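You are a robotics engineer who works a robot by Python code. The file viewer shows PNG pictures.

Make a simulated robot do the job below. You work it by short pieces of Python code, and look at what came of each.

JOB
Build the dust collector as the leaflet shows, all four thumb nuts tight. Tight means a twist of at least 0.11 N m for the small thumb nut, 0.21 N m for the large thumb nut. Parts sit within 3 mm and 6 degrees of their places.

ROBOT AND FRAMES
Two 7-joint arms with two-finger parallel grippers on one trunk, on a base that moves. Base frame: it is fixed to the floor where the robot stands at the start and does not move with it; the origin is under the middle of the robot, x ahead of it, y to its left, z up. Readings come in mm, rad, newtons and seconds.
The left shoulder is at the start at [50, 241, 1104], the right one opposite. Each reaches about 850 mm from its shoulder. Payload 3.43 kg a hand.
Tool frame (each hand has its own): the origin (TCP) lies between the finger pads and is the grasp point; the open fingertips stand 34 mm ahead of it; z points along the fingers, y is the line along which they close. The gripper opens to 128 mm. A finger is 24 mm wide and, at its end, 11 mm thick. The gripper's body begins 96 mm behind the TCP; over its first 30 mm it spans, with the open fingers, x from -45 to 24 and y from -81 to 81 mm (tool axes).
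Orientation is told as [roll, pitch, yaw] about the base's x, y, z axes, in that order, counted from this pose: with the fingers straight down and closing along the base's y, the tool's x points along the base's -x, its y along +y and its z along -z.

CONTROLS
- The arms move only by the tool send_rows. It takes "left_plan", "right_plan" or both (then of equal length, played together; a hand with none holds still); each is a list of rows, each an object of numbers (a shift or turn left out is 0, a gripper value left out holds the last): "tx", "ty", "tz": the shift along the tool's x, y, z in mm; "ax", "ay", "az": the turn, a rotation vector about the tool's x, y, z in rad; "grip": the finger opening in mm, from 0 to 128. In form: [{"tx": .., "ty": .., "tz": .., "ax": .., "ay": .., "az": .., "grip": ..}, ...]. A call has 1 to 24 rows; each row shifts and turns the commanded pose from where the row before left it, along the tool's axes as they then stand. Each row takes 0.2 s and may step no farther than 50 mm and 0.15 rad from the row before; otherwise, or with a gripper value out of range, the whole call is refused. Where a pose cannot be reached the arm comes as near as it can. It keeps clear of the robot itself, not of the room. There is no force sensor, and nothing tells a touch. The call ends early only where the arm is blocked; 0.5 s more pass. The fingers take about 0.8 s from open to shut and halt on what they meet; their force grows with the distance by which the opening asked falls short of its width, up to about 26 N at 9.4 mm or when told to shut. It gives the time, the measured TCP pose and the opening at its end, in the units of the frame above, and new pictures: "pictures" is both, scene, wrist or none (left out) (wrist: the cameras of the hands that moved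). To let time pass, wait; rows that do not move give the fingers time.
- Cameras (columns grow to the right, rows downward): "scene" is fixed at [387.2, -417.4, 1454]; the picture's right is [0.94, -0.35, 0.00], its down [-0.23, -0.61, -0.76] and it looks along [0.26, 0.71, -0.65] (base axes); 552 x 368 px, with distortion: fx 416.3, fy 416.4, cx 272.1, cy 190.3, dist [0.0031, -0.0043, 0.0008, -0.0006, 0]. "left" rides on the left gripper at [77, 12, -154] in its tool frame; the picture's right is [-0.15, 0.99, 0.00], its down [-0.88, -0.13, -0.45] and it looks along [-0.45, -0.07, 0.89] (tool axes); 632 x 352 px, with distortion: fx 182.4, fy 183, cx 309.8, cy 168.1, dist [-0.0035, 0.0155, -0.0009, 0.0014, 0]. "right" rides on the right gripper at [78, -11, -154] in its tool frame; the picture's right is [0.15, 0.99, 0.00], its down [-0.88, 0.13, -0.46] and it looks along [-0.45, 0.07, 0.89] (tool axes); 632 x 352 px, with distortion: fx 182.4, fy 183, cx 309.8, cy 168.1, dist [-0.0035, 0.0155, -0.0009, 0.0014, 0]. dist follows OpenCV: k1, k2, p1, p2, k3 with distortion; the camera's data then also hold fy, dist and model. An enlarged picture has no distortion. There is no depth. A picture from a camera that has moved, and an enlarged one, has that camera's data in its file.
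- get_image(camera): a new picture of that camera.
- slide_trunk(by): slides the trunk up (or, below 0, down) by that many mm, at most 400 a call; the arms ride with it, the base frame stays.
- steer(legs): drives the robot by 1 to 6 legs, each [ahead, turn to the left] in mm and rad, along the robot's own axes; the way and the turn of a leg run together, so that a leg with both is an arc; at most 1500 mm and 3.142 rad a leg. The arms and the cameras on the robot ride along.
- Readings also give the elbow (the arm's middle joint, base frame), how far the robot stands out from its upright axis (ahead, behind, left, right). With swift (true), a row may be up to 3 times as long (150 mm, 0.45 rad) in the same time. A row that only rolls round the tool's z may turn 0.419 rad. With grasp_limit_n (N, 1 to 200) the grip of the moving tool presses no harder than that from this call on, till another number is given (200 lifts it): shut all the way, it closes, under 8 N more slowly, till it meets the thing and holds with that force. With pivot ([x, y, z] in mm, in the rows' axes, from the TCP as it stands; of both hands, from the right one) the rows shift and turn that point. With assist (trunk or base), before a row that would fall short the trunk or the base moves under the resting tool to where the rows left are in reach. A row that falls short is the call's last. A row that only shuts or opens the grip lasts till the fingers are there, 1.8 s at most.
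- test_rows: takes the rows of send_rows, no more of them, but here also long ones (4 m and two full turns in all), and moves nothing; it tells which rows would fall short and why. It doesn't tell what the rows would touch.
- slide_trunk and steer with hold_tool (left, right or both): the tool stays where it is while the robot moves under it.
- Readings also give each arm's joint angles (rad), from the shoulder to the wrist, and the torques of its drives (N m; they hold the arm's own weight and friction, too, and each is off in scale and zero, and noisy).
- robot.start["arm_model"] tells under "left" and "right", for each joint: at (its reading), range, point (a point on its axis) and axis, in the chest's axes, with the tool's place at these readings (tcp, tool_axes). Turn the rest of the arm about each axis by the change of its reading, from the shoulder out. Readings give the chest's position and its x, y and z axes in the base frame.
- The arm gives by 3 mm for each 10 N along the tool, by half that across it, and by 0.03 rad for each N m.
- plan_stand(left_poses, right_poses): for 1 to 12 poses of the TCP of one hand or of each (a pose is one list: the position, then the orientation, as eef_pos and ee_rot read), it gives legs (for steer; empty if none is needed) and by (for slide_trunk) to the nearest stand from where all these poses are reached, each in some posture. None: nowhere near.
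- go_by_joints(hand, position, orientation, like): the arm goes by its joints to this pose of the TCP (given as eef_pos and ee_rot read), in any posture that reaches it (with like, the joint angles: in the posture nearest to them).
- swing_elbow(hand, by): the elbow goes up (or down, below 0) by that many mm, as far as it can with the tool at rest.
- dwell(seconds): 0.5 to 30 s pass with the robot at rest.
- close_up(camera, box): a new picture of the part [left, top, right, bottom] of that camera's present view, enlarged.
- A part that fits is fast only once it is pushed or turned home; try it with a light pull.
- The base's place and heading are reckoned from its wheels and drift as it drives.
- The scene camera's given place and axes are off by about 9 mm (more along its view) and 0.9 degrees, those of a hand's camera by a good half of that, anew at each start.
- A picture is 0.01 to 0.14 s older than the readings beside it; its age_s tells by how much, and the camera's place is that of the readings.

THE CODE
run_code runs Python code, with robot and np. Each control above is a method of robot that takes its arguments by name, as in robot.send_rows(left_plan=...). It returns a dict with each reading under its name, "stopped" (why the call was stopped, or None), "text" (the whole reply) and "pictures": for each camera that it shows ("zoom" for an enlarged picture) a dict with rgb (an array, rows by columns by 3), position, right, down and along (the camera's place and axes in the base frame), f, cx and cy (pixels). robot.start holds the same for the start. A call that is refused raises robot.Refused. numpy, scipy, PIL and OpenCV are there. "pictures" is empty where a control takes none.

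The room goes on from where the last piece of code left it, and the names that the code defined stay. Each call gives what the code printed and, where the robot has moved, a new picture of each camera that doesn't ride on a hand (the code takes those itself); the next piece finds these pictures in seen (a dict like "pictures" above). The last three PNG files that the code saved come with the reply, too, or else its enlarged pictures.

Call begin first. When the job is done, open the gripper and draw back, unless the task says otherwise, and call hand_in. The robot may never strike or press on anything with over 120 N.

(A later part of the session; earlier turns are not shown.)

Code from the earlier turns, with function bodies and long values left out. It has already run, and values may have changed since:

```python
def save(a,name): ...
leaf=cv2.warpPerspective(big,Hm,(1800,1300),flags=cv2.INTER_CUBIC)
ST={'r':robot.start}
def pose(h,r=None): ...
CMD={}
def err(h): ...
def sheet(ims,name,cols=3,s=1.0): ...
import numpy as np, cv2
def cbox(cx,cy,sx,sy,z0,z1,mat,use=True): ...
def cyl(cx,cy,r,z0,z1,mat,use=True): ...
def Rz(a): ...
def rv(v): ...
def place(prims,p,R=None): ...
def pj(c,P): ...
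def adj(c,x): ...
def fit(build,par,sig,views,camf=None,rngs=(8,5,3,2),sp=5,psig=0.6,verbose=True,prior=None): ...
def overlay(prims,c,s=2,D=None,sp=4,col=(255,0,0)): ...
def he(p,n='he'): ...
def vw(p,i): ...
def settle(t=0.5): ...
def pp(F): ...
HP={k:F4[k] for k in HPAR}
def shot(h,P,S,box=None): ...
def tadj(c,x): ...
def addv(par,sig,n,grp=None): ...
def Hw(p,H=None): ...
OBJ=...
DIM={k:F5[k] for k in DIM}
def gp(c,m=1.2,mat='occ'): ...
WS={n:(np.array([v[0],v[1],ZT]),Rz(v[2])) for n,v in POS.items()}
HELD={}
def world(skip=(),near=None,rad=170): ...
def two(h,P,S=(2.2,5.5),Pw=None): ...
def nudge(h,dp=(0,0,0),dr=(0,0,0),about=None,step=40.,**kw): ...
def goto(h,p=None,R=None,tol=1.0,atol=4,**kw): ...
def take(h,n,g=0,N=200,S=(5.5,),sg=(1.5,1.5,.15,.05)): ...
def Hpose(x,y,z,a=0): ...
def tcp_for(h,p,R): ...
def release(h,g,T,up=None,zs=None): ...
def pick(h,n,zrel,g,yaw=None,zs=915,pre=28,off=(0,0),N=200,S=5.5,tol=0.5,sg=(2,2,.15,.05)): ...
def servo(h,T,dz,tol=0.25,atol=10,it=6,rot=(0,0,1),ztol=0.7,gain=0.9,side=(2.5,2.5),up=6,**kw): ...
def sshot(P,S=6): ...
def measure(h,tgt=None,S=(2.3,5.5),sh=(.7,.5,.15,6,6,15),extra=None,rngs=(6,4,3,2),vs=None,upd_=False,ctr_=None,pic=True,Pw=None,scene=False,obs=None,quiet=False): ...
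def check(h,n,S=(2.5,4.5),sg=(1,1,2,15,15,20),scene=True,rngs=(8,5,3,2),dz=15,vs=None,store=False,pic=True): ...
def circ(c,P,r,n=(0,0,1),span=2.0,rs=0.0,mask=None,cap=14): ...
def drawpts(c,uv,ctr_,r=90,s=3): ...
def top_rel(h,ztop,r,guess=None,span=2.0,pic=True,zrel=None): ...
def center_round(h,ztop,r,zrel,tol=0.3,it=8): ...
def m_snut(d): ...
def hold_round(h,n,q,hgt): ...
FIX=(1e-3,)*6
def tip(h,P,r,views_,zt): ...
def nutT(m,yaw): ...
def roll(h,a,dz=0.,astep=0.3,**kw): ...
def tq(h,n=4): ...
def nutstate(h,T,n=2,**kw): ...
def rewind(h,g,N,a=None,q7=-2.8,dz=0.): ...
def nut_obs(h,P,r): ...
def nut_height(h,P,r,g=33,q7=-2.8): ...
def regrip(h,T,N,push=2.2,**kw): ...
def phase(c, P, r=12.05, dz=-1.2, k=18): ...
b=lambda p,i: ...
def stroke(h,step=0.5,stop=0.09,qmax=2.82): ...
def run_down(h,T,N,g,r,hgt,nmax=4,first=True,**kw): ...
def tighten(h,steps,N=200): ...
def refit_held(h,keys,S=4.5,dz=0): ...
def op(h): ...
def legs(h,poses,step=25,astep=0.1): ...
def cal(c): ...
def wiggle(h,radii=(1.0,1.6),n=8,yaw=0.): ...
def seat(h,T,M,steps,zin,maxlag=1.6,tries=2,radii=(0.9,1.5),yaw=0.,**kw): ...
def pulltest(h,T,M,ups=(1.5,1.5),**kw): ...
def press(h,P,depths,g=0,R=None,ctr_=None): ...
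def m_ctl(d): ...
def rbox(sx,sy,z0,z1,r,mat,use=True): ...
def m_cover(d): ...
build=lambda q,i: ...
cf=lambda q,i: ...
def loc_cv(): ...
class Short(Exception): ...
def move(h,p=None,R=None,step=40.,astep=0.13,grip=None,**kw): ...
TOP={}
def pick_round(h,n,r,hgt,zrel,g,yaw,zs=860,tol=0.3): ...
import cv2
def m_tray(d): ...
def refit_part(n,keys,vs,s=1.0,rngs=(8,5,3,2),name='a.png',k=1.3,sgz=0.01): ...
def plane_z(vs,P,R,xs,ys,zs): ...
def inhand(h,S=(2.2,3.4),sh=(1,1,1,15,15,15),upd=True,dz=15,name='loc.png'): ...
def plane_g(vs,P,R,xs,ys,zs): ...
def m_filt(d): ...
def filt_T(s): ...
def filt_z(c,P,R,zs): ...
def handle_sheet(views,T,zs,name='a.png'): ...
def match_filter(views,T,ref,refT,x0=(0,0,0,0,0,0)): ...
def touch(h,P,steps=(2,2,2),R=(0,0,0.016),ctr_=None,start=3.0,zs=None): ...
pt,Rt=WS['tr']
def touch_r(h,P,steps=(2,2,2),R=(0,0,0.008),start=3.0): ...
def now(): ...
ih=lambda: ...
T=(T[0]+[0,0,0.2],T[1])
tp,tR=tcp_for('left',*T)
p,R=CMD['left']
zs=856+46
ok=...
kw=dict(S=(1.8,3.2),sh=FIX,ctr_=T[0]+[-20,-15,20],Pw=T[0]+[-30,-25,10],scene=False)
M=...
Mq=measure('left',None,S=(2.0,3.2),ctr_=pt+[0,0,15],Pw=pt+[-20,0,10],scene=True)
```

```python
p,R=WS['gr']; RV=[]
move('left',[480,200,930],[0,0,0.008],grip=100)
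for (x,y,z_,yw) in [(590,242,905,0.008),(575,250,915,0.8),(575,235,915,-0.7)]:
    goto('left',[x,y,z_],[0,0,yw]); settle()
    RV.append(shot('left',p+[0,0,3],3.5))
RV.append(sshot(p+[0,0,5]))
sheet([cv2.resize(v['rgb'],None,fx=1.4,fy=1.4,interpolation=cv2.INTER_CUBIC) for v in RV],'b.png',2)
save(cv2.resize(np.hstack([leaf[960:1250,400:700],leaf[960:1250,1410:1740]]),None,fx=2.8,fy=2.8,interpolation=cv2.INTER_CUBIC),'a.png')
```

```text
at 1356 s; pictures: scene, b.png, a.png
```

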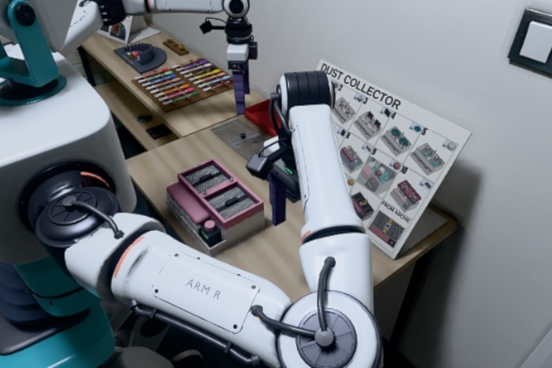

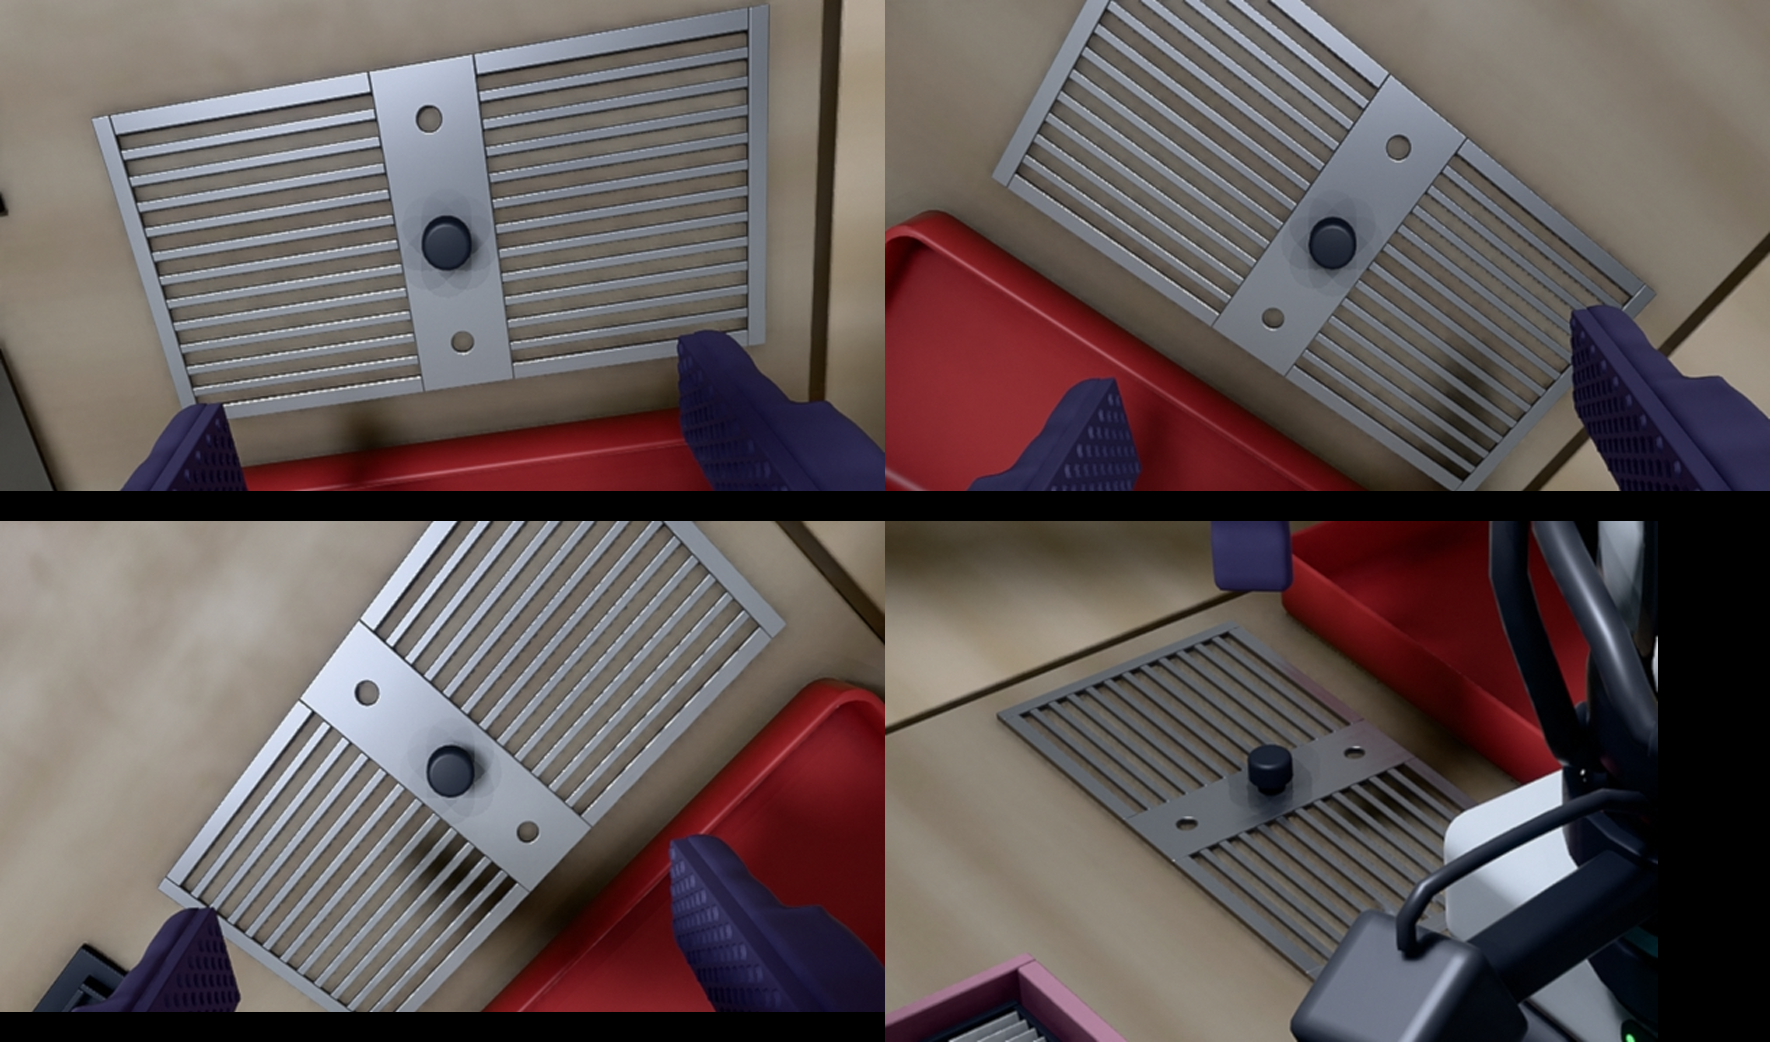

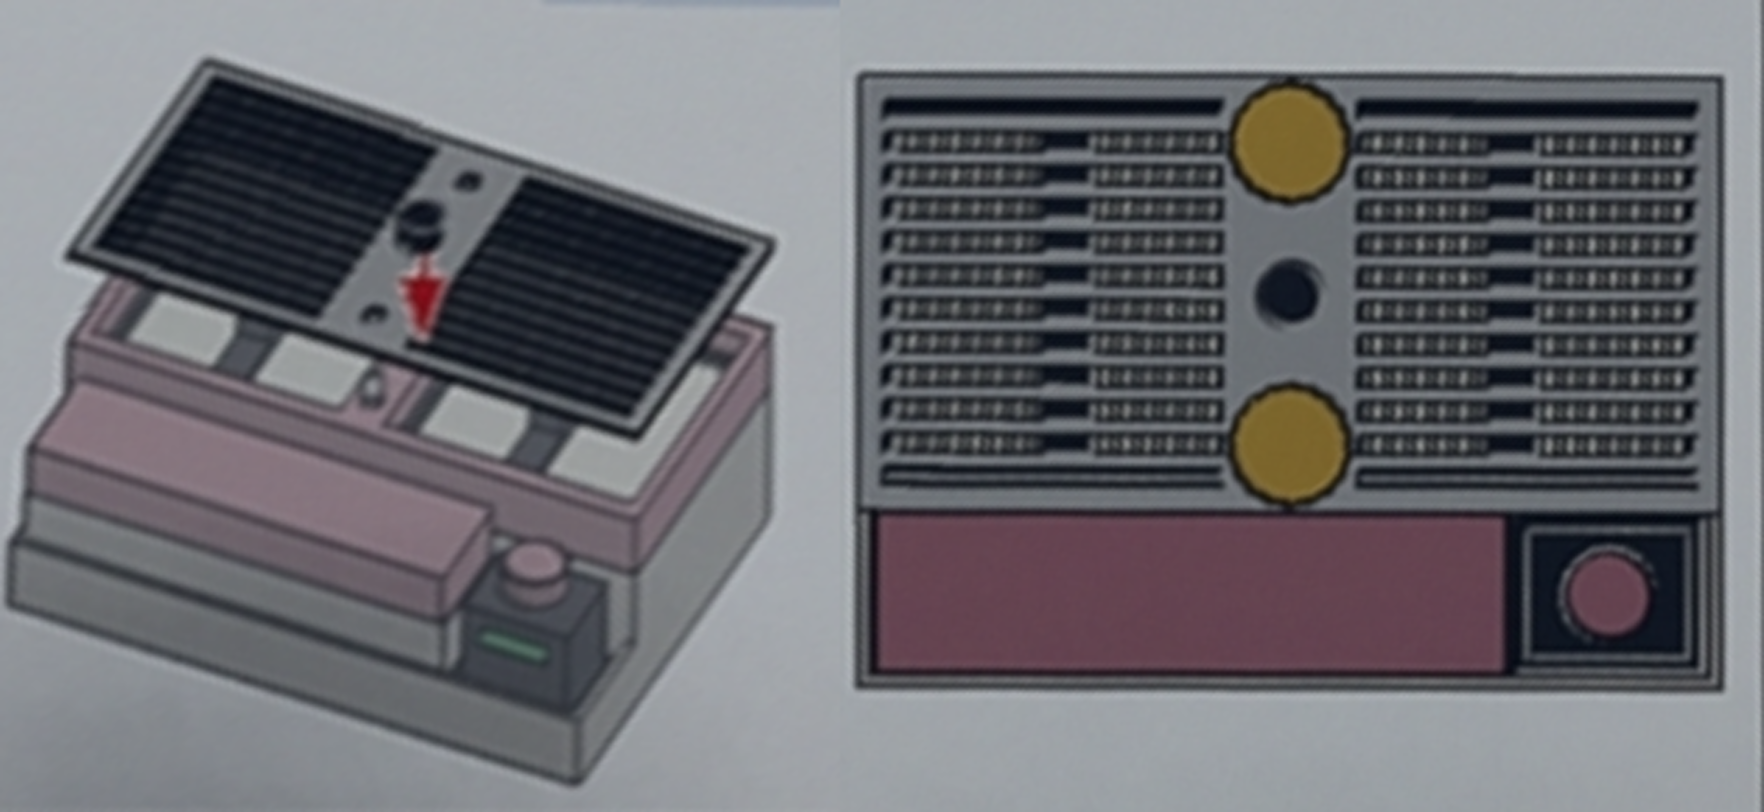

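```python
def m_grille(d): return [cbox(0,0,d['Gw'],d['Gl'],0,d['Gh'],'grey'),cyl(0,0,d['Gr'],d['Gz']-8,d['Gz'],'dark'),
    cyl(d['Gx1'],d['Gy1'],d['Go'],d['Gh']-.1,d['Gh']+.02,'dark'),cyl(d['Gx2'],d['Gy2'],d['Go'],d['Gh']-.1,d['Gh']+.02,'dark')]
OBJ['gr']=(m_grille,)+tuple(OBJ['gr'][1:])
DIM.update(Gw=103.5,Gl=205.5,Gh=2.0,Gr=7.0,Gz=16,Gx1=-36,Gx2=36,Gy1=0,Gy2=0,Go=3.8)
keys=['Gw','Gl','Gr','Gz','Gx1','Gx2','Gy1','Gy2','Go']
Fq=refit_part('gr',keys,RV[:3],s=1.0,rngs=(6,4,3,2),sgz=1.0)
```

```text
med 0.14 {'x': (np.float64(0.163), np.float64(0.29)), 'y': (np.float64(0.265), np.float64(0.25)), 'z': (np.float64(0.437), np.float64(0.74)), 'a': (np.float64(-0.001), np.float64(0.0)), 'Gw': (np.float64(104.598), np.float64(0.33)), 'Gl': (np.float64(206.23), np.float64(0.52)), 'Gr': (np.float64(7.785), np.float64(0.05)), 'Gz': (np.float64(15.211), np.float64(0.5)), 'Gx1': (np.float64(-35.983), np.float64(0.15)), 'Gx2': (np.float64(35.922), np.float64(0.16)), 'Gy1': (np.float64(-0.027), np.float64(0.1)), 'Gy2': (np.float64(0.03), np.float64(0.1)), 'Go': (np.float64(3.976), np.float64(0.04))}
[ 0.4 -0.1 -0.1 -0.2 -0.3  0.5]
[ 0.2  0.2  0.  -0.1 -0.3 -0.3]
[-0.7 -0.1 -0.   0.4  0.5 -0.6]
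at 1356 s; pictures: a.png
```

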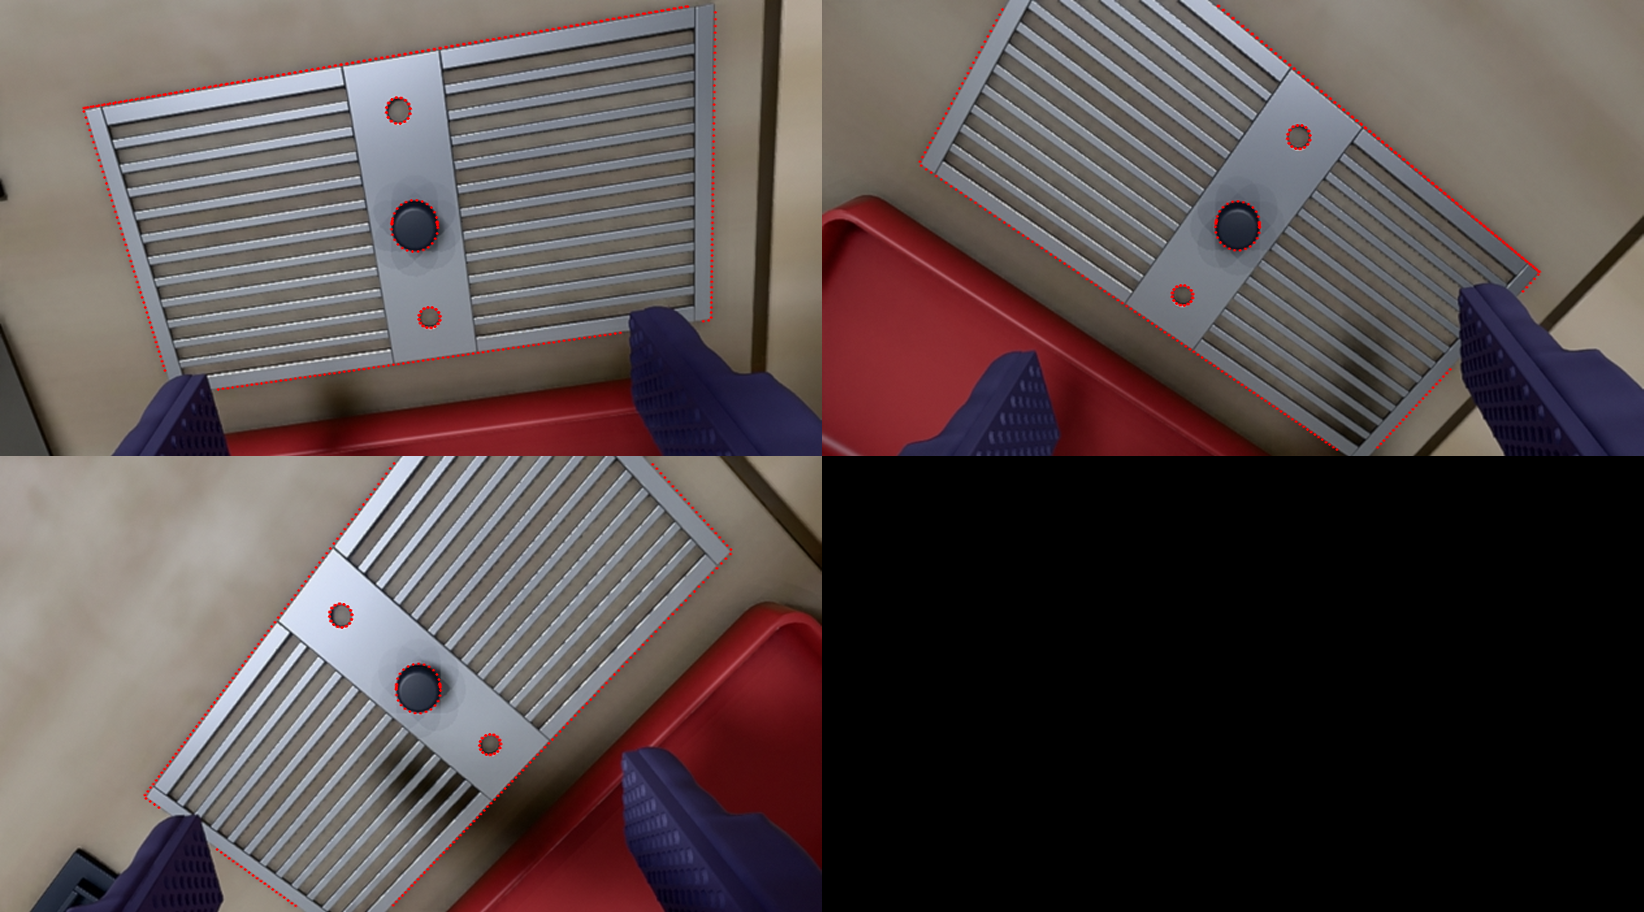

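```python
DIM.update({k:float(Fq[k]) for k in ('Gw','Gl','Gr','Gz','Go')})
p0,R0=WS['gr']; WS['gr']=(p0+[Fq['x'],Fq['y'],0],Rz(Fq['a'])@R0)
pick('left','gr',37.6,32,yaw=0.007,zs=880,pre=25,S=3.4,tol=0.4,sg=(2,2,1.5,.05))
print(pose('left')[0],err('left'))
```

```text
gr at [572.25 242.4  761.92] yaw 0.008 rel [ -0.41  -0.15 -63.37] med 0.17 n 283
gr at [572.08 241.99 760.78] yaw 0.011 rel [ -0.29   0.18 -37.23] med 0.26 n 241
[571.87 241.85 797.5 ] [ 0.51 -0.18 -0.43  1.63 -4.34 -2.  ]
at 1361 s; pictures: scene, loc.png
```

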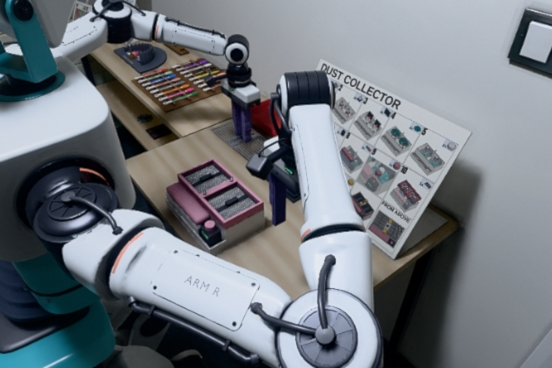

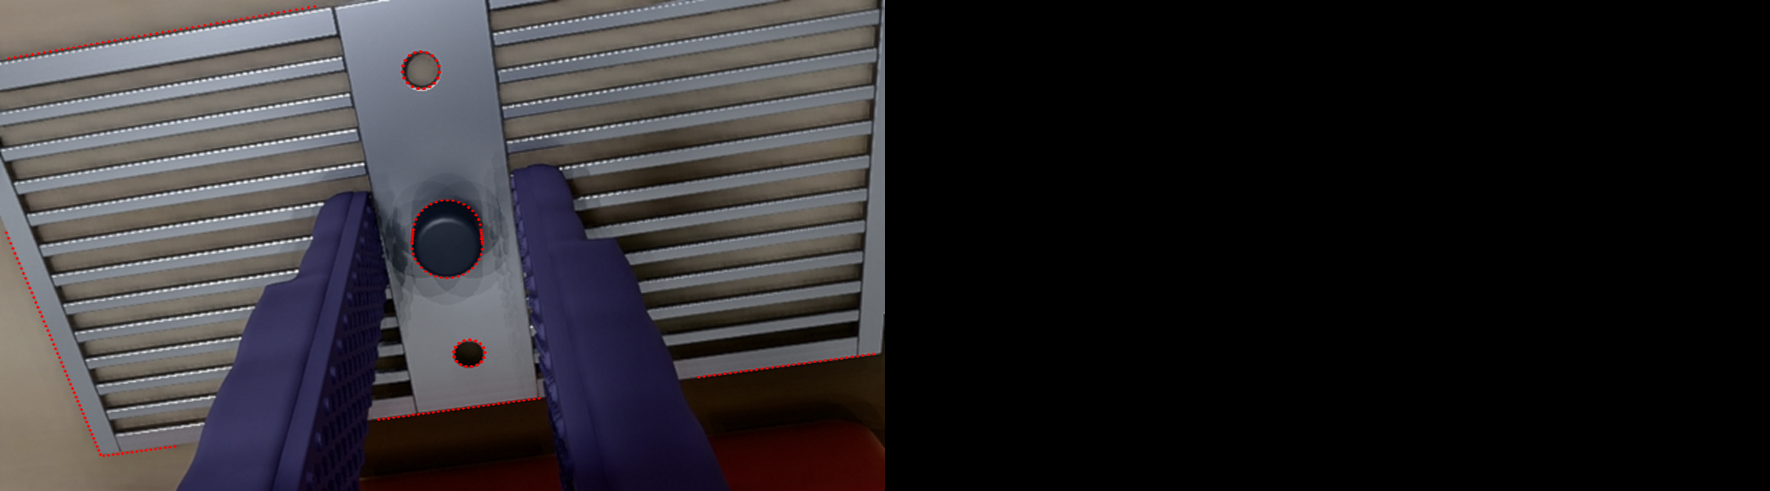

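```python
take('left','gr',N=200,S=(2.4,3.2),sg=(1.5,1.5,1.5,.05))
nudge('left',[0,0,8],step=2); settle()
ih=lambda: inhand('left',S=(2.3,3.2),dz=2,sh=(1,1,2,20,20,20))
ih(); robot.dwell(seconds=2); settle(); ih()
```

```text
opening 14.7
gr at [572.09 242.11 760.76] yaw 0.009 rel [ -0.29   0.3  -37.31] med 0.26 n 514
in hand [ 0.37  0.22 37.3 ]
inhand [ 0.43  0.29 37.19] change [ 0.1  0.1 -0.1  1.8 -5.8 -0.9] sd [0.06 0.06 0.15 1.81 3.32 1.  ] tilt [ 4. -4. -5.] med 0.23 14.7
inhand [ 0.43  0.27 37.18] change [ 0.  -0.  -0.  -0.4 -0.5  0.1] sd [0.06 0.06 0.15 1.82 3.31 1.  ] tilt [ 4. -4. -5.] med 0.25 14.7
at 1367 s; pictures: scene, loc.png
```

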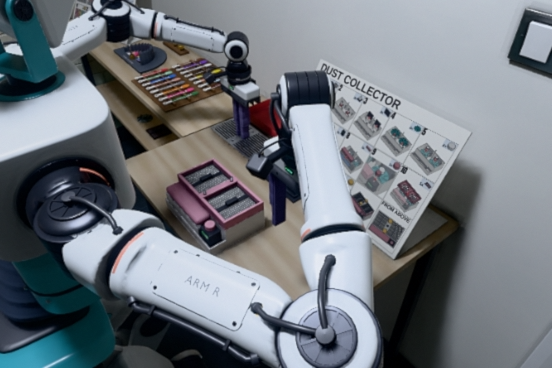

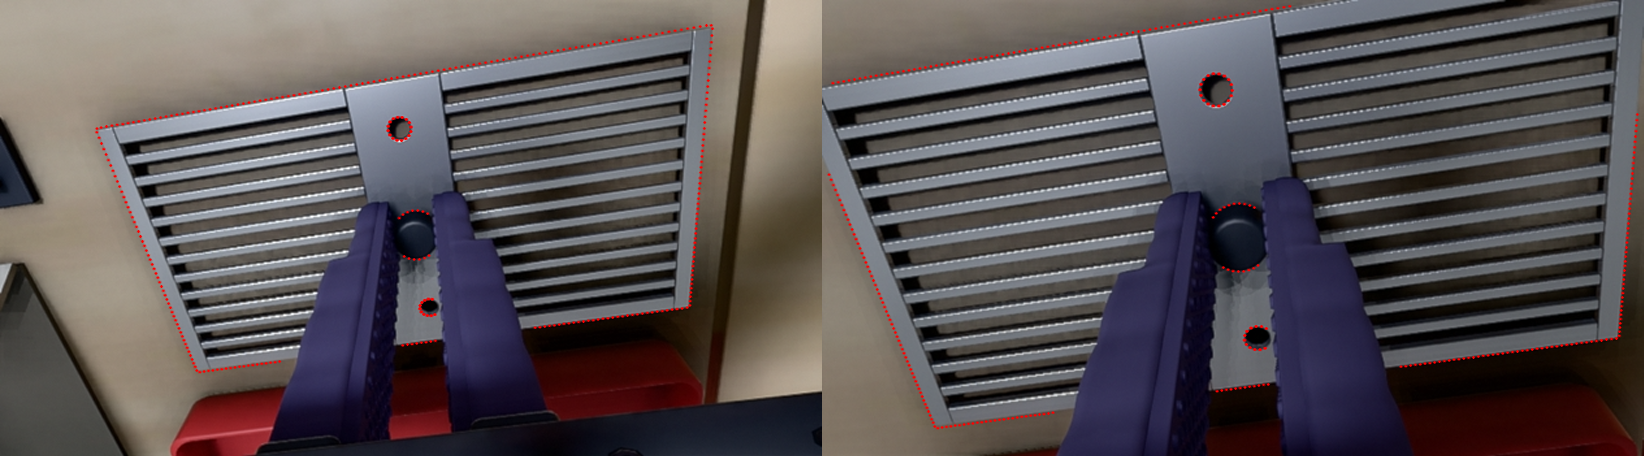

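```python
T=Hpose(0,0,843.1,0); tp,tR=tcp_for('left',*T); p,R=CMD['left']; zs=868+37.2
ok=legs('left',[([p[0],p[1],815],R),([480,242,815],R)],step=15); settle(); ih()
for z_ in (860,zs):
    if ok: ok=legs('left',[([480,242,z_],R)],step=8); settle(); ih(); ok=ok and HELD['left'][1][2]<39
if ok: ok=legs('left',[([415,130,zs],tR)],step=15); settle(); ih(); ok=ok and HELD['left'][1][2]<39
if ok:
    tp,tR=tcp_for('left',*T); ok=legs('left',[([tp[0],tp[1],zs],tR)],step=15); settle()
    kw=dict(S=(1.8,3.2),sh=(.1,.1,.2,3,4,2),ctr_=T[0]+[-25,0,10],Pw=T[0]+[-35,0,0],scene=True)
    M=measure('left',T,**kw)
```

```text
inhand [ 0.34  0.21 37.4 ] change [-0.1 -0.1  0.2  0.1  3.8  0.6] sd [0.05 0.06 0.11 1.57 3.07 0.85] tilt [ 4. -0. -4.] med 0.27 14.7
inhand [ 0.15  0.08 37.99] change [-0.2 -0.1  0.6  2.5 -1.1  0.9] sd [0.07 0.07 0.24 2.6  3.34 0.75] tilt [ 6. -2. -3.] med 0.32 14.7
inhand [ 0.1   0.13 38.04] change [-0.1  0.1  0.1  2.6 -5.2  0.2] sd [0.07 0.07 0.23 2.49 3.87 0.75] tilt [ 9. -7. -3.] med 0.32 14.7
inhand [-0.    0.41 37.54] change [-0.1  0.3 -0.5 -1.1 -6.8 -7.3] sd [0.04 0.06 0.11 1.46 2.37 0.7 ] tilt [  8. -14. -10.] med 0.36 14.7
med 0.33 d [0.2, -0.6, -0.0, 0.1, 3.3, -0.1] inhand [ 0.1   0.31 37.56] dh [-4.0, 6.0, 7.0] OFF [ 2.4  -0.33 24.45] mm [-0. 11.  1.] mrad
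at 1379 s; pictures: scene, loc.png
```

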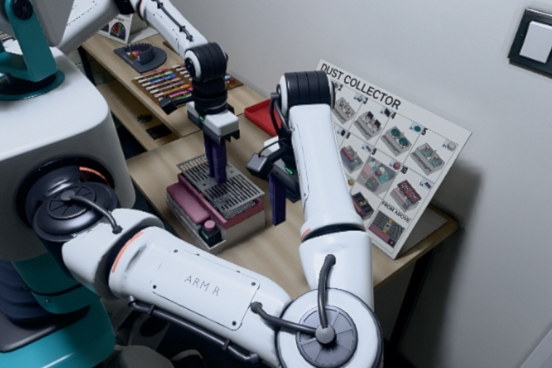

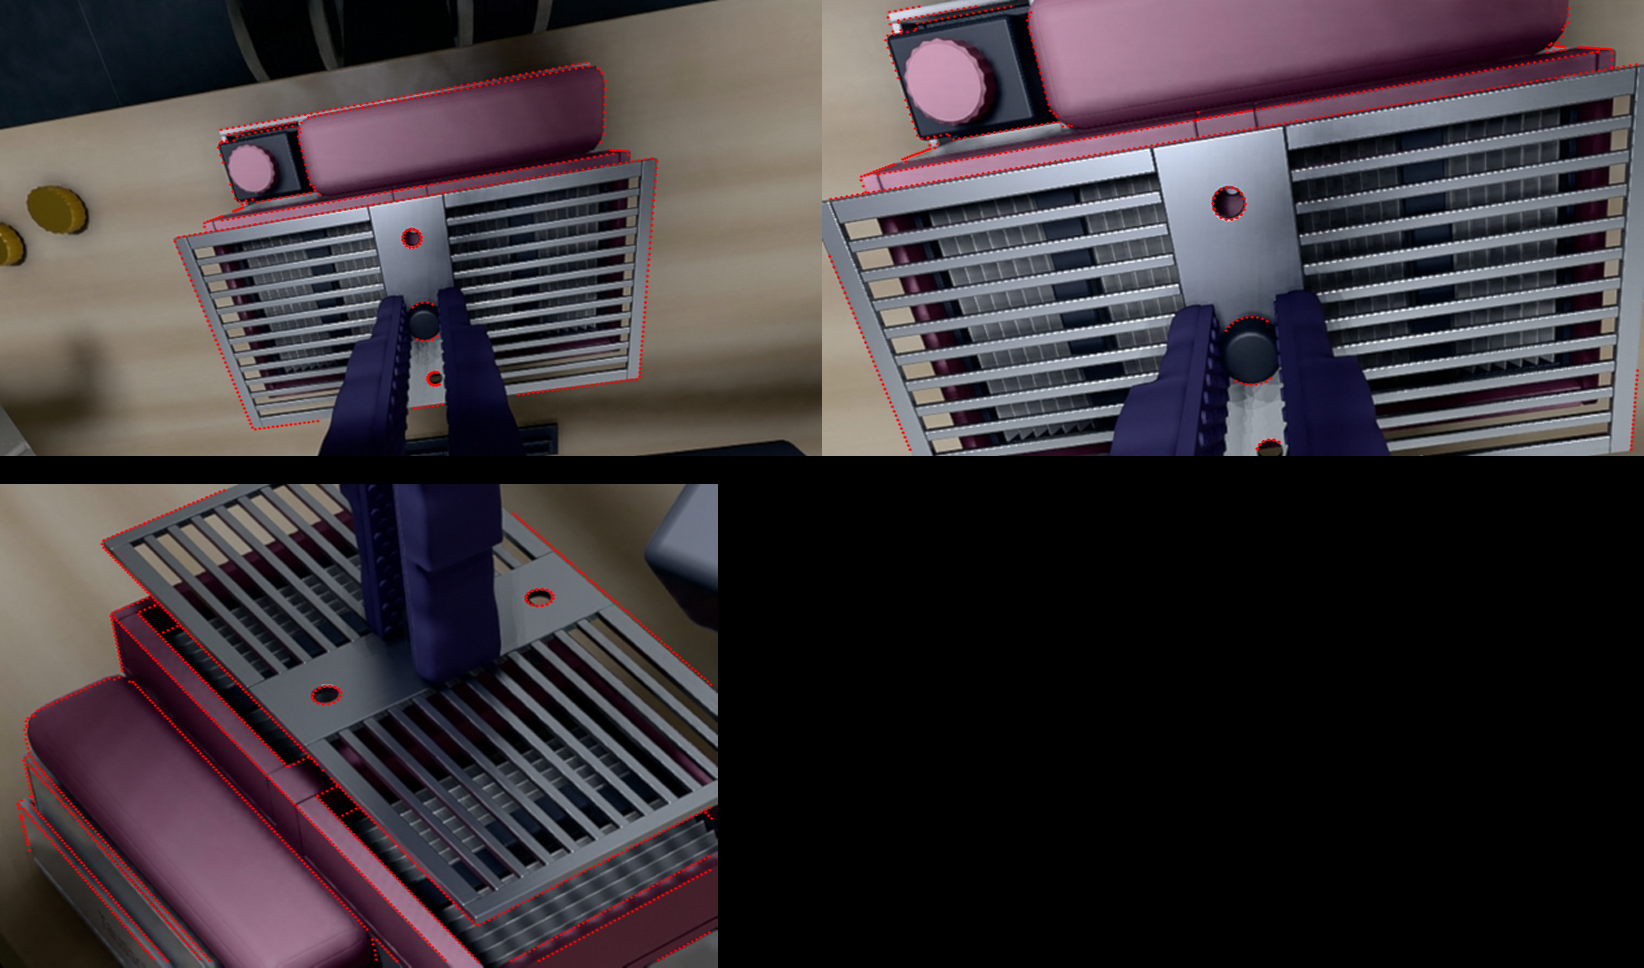

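```python
HELD['left']=['gr',np.array([0.22,0.28,37.45]),rv(np.array([4,-5,-3.5])/1000)@np.diag([-1.,1,-1])]
M=measure('left',T,**kw)
M=servo('left',T,14.5,tol=0.35,atol=5,gain=0.7,ztol=0.7,rot=(1,1,1),M=M,**kw); print(M['ok'])
ims=[]
for s in(-1,1):
    P=Hw([s*36,0,856]); c=tadj(shot('left',P,6),he(M['F'],'d')); ims.append(drawpts(c,np.vstack([pj(c,Hw([s*36,0,855.2]))]),pj(c,P)[0],45,6))
sheet(ims,'a.png',2)
```

```text
med 0.34 d [0.2, -0.6, -0.1, 0.8, 3.2, -0.2] inhand [ 0.15  0.25 37.52] dh [-1.0, 1.0, 0.0] OFF [ 2.35 -0.4  24.38] mm [-0. 14.  0.] mrad
med 0.33 d [1.6, 0.2, -0.1, -0.6, 1.8, 1.2] inhand [ 0.15  0.25 37.51] dh [-1.0, 3.0, -1.0] OFF [-0.31  0.02 14.16] mm [ 6.  0. -5.] mrad
med 0.38 d [0.9, -0.6, -0.3, -1.7, 2.3, -0.4] inhand [ 0.18  0.19 37.47] dh [-3.0, 1.0, -1.0] OFF [ 0.95  0.4  14.94] mm [5. 1. 3.] mrad
med 0.31 d [0.2, 0.8, 0.0, -0.6, 2.7, -1.9] inhand [ 0.17  0.25 37.51] dh [-1.0, 3.0, -1.0] OFF [ 0.2  -0.1  14.09] mm [-7.  1.  2.] mrad
med 0.35 d [0.9, 0.1, 0.4, -0.3, 3.0, 0.0] inhand [ 0.18  0.25 37.48] dh [-1.0, 3.0, -1.0] OFF [ 0.22  0.12 15.09] mm [ 2. -4.  1.] mrad
True
at 1389 s; pictures: scene, loc.png, a.png
```

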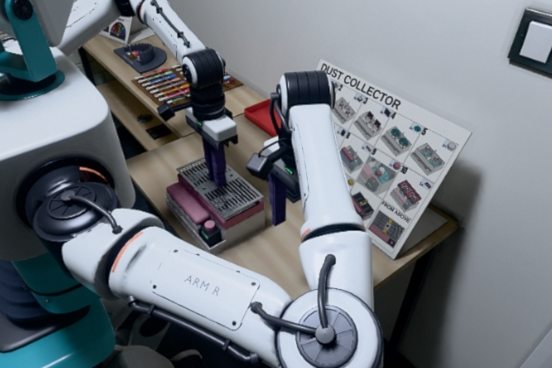

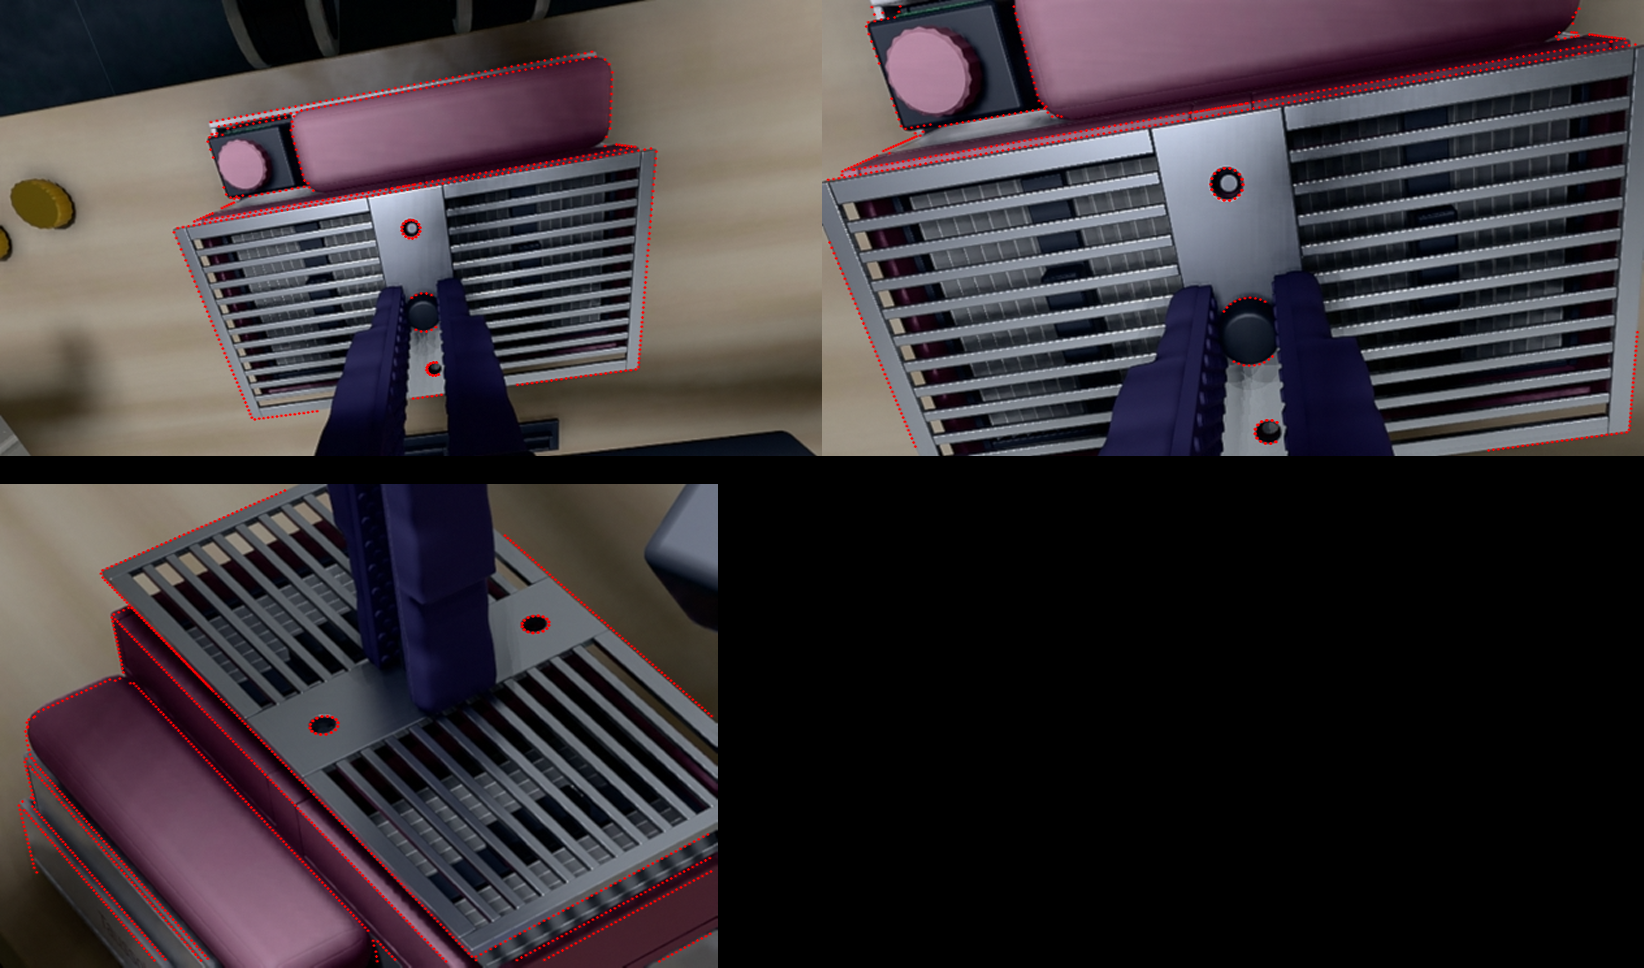

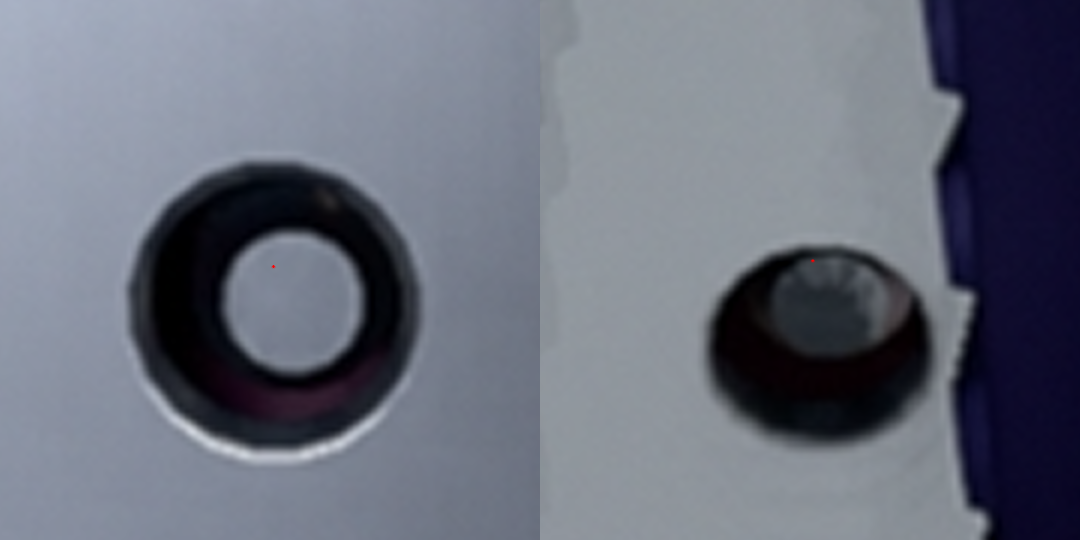

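```python
nudge('left',[0,0.4,-2.5],step=3); settle(); M=measure('left',T,**kw)
M=seat('left',T,M,[2.5,3,3,2,2,2],2,tries=0,**kw)
```

```text
med 0.34 d [-0.2, 0.7, 0.6, -0.0, 3.6, 0.0] inhand [ 0.17  0.25 37.5 ] dh [-1.0, 3.0, -1.0] OFF [ 0.2   0.09 12.78] mm [ 1. -4.  1.] mrad
cmd 10.28 lag -2.29 off [-0.48 -0.44  7.99] [ -1. -18.   2.] med 0.39 14.7
cmd 7.28 lag -0.58 off [-0.86  0.6   6.71] [  4. -18.   4.] med 0.48 14.7
cmd 4.28 lag -1.63 off [-0.25 -0.53  2.65] [ 1. -7.  2.] med 0.36 14.7
cmd 2.28 lag -0.07 off [ 0.6  -0.51  2.22] [ 5. -5.  2.] med 0.33 14.7
cmd 0.28 lag 0.94 off [0.01 0.38 1.22] [-4. -4.  1.] med 0.35 14.7
cmd -1.72 lag 2.93 off [0.   0.33 1.22] [-4. -5.  1.] med 0.36 14.7
at 1396 s; pictures: scene, loc.png
```

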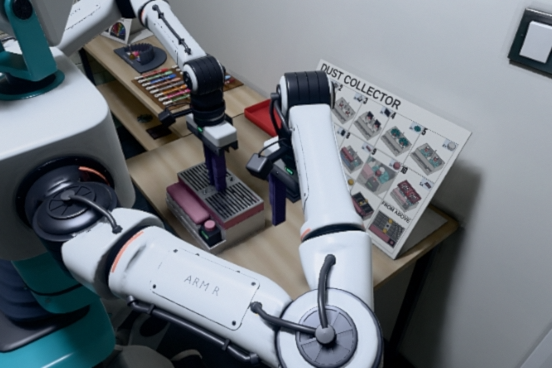

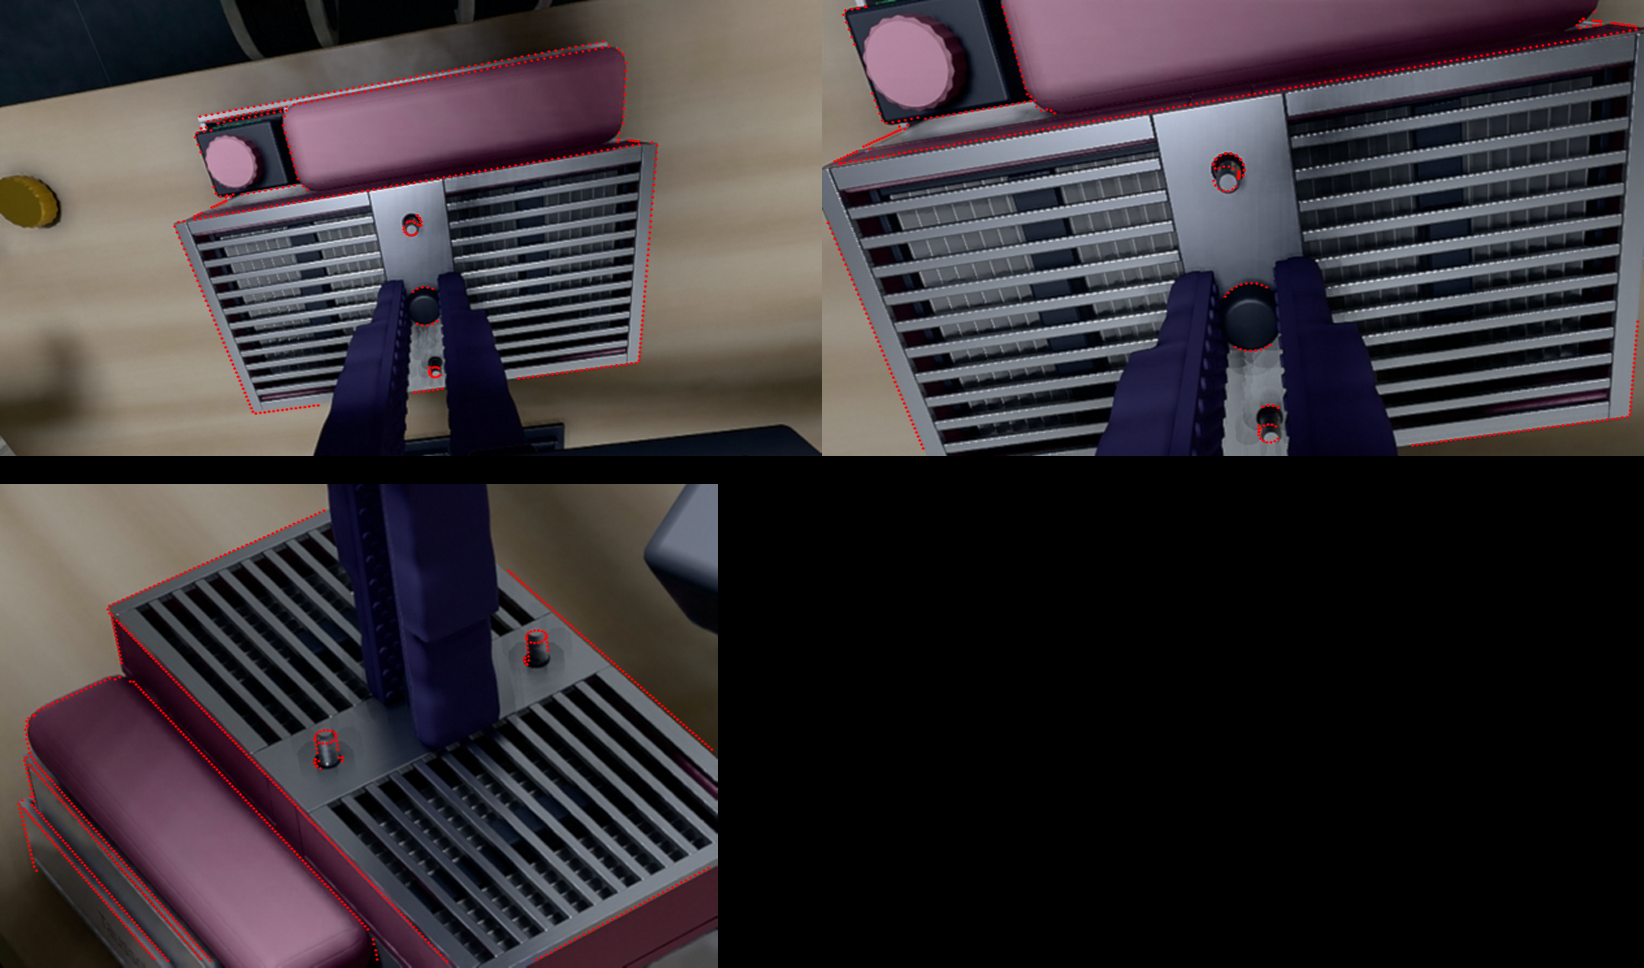

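```python
nudge('left',[0,0,2.4],step=3); settle()
release('left',34,(M['p']*[1,1,0]+[0,0,843.2],T[1]),25,915); settle()
vs=check('left','gr',S=(2.0,3.2),dz=2,store=False)
C_=Hw([-30,0,835])
print('plate'); touch('left',Hw([-20,28,845.3]),(2,2,2),ctr_=C_,start=4,zs=915)
print('post'); touch('left',Hw([-36,0,856]),(2,2,2),ctr_=C_,start=4,zs=915)
p,_=CMD['left']; move('left',[p[0],p[1],930])
```

```text
gr off [-0.24 -0.01  1.18 -1.61 -0.97 -2.83] sd [0.08 0.1  0.15 1.36 2.65 1.29] med 0.29
plate
start 849.23
  tip cmd 847.23 true 847.61 read 847.90 lag 0.38
  tip cmd 845.23 true 845.61 read 846.00 lag 0.38
  tip cmd 843.23 true 845.64 read 845.90 lag 2.41
post
start 860.93
  tip cmd 858.93 true 858.58 read 858.10 lag -0.35
  tip cmd 856.93 true 856.84 read 856.60 lag -0.08
  tip cmd 854.93 true 855.90 read 855.90 lag 0.98
at 1416 s; pictures: scene, loc.png
```

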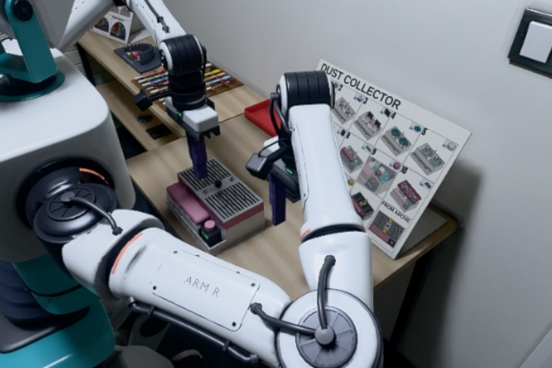

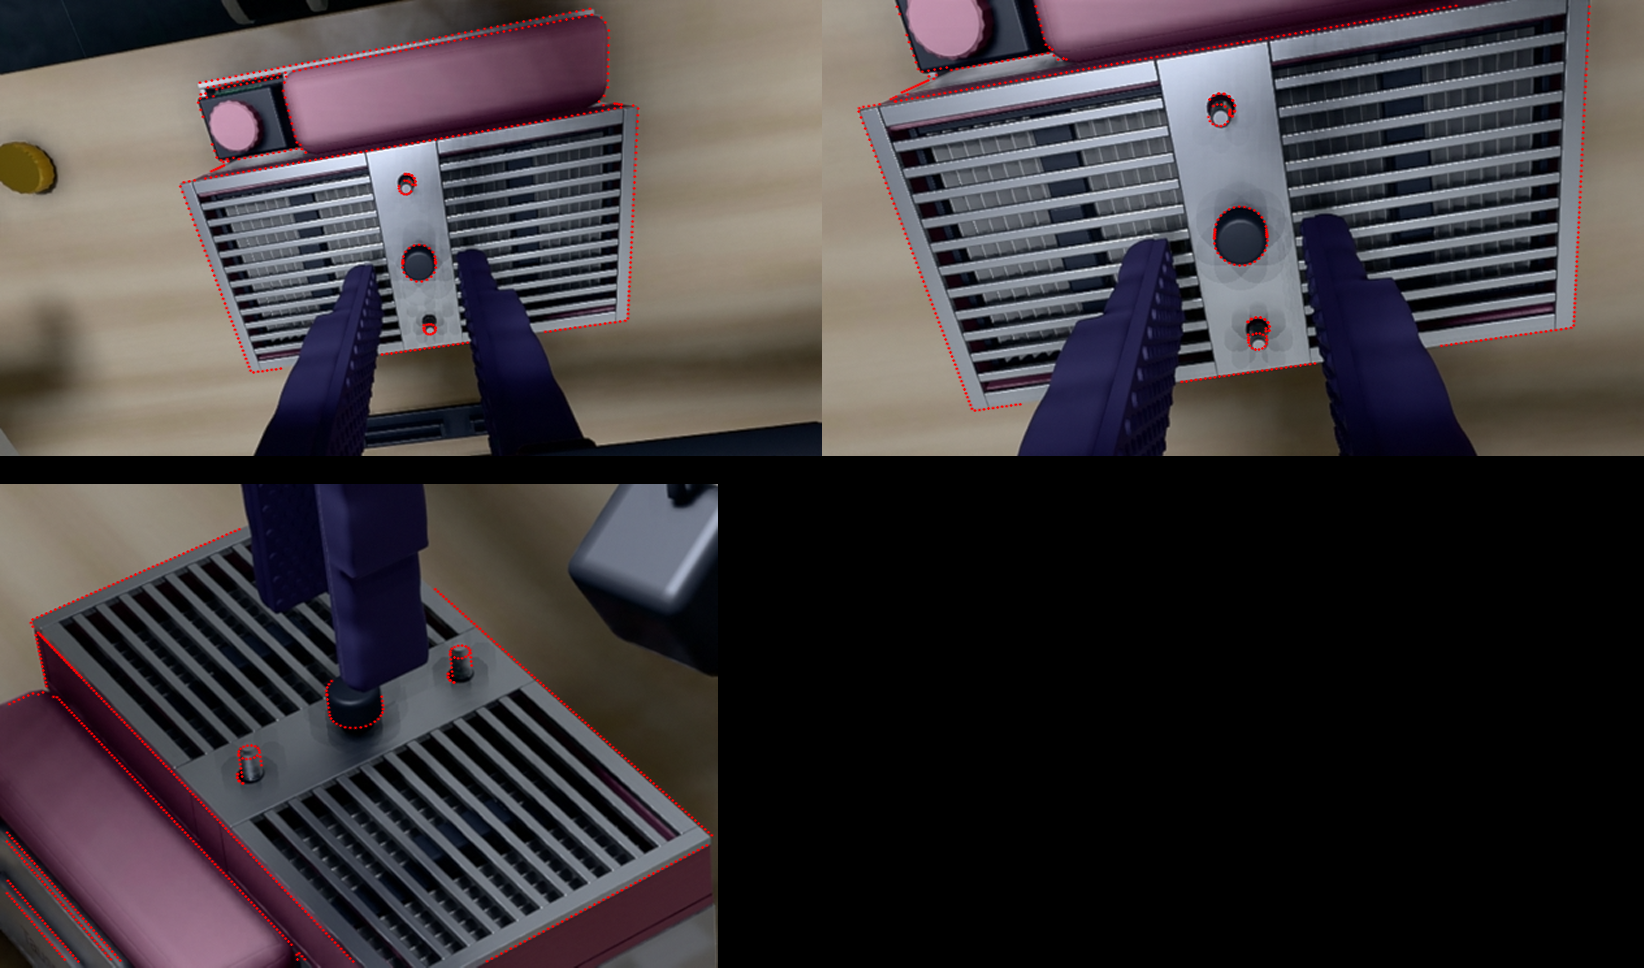

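```python
goto('left',[340,290,980],[0,0,0],grip=128)
print(OBJ['N1'],WS['N1'],TOP)
```

```text
(<function <lambda> at 0x7fa8bb1df9c0>,) (array([ 290.3 , -223.77,  761.1 ]), array([[ 1., -0.,  0.],
       [ 0.,  1.,  0.],
       [ 0.,  0.,  1.]])) {'kn': array([ 294.67, -328.  ,  773.92]), 'N1': array([ 290.27, -224.48,  775.73]), 'N2': array([ 305.02, -277.9 ,  775.51])}
at 1420 s; pictures: scene
```

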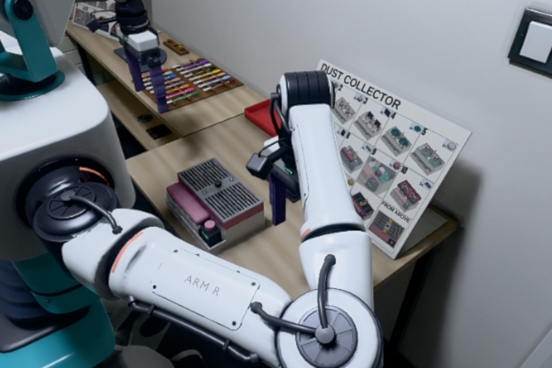

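```python
DIM['Gh']=2.5; WS['gr']=(WS['gr'][0]*[1,1,0]+[0,0,843.15],WS['gr'][1]); HP['zp']=855.4
move('right',[350,-100,960],[0,0,0],grip=60)
KV=[]
for yw in (0.9,0.016,-0.9):
    goto('right',[352,10,925],[0,0,yw]); settle()
    KV.append(two('right',Hw([-15,0,840]),(1.9,),Pw=None)[0])
KV.append(sshot(Hw([-15,0,835]),4.5))
def fit_top(vs,keys,s=0.7):
    p0,R0=WS['gr']; Wd=world(skip=('gr',),near=p0,rad=150)
    par=dict(DIM); par.update(x=0,y=0,a=0); sig=dict(x=1,y=1,a=.01); sig.update({k_:s for k_ in keys}); addv(par,sig,len(vs))
    cf=lambda p,i: adj(vs[i],vw(p,i)) if vs[i]['cam']=='scene' else tadj(vs[i],vw(p,i))
    b=lambda p,i: Wd+(gp(cf(p,i)) if vs[i]['cam']!='scene' else gp(vs[2]))+place(m_grille(p),p0+[p['x'],p['y'],0],Rz(p['a'])@R0)
    Fq=fit(b,par,sig,vs,cf,rngs=(6,4,3,2),sp=4,verbose=False)
    print('med %.2f'%Fq['_med'],{k_:(round(float(Fq[k_]),3),round(float(Fq['_sd'][k_]),2)) for k_ in list('xya')+list(keys)})
    for i in range(len(vs)): print(np.round(vw(Fq,i),1))
    sheet([overlay(b(Fq,i),cf(Fq,i),1.3) for i in range(len(vs))],'a.png',2); return Fq
Fq=fit_top(KV,['Gw','Gl','Gz','Gr'])
print(ST['r']['right_joint angles'])
```

```text
med 0.48 {'x': (-0.427, 0.14), 'y': (0.066, 0.15), 'a': (0.002, 0.0), 'Gw': (105.319, 0.33), 'Gl': (206.952, 0.31), 'Gz': (15.457, 0.44), 'Gr': (7.75, 0.09)}
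[ 1.1  0.6  0.   0.5 -0.8 -0.4]
[ 0.8 -0.1  0.1  0.2 -0.3  0.3]
[ 1.2 -0.4 -0.  -0.3 -0.7 -1. ]
[-0.   0.1 -0.   0.   0.1 -1.7]
[1.628, 0.22, -1.454, 1.869, -1.478, 1.679, -0.588]
at 1430 s; pictures: scene, a.png
```

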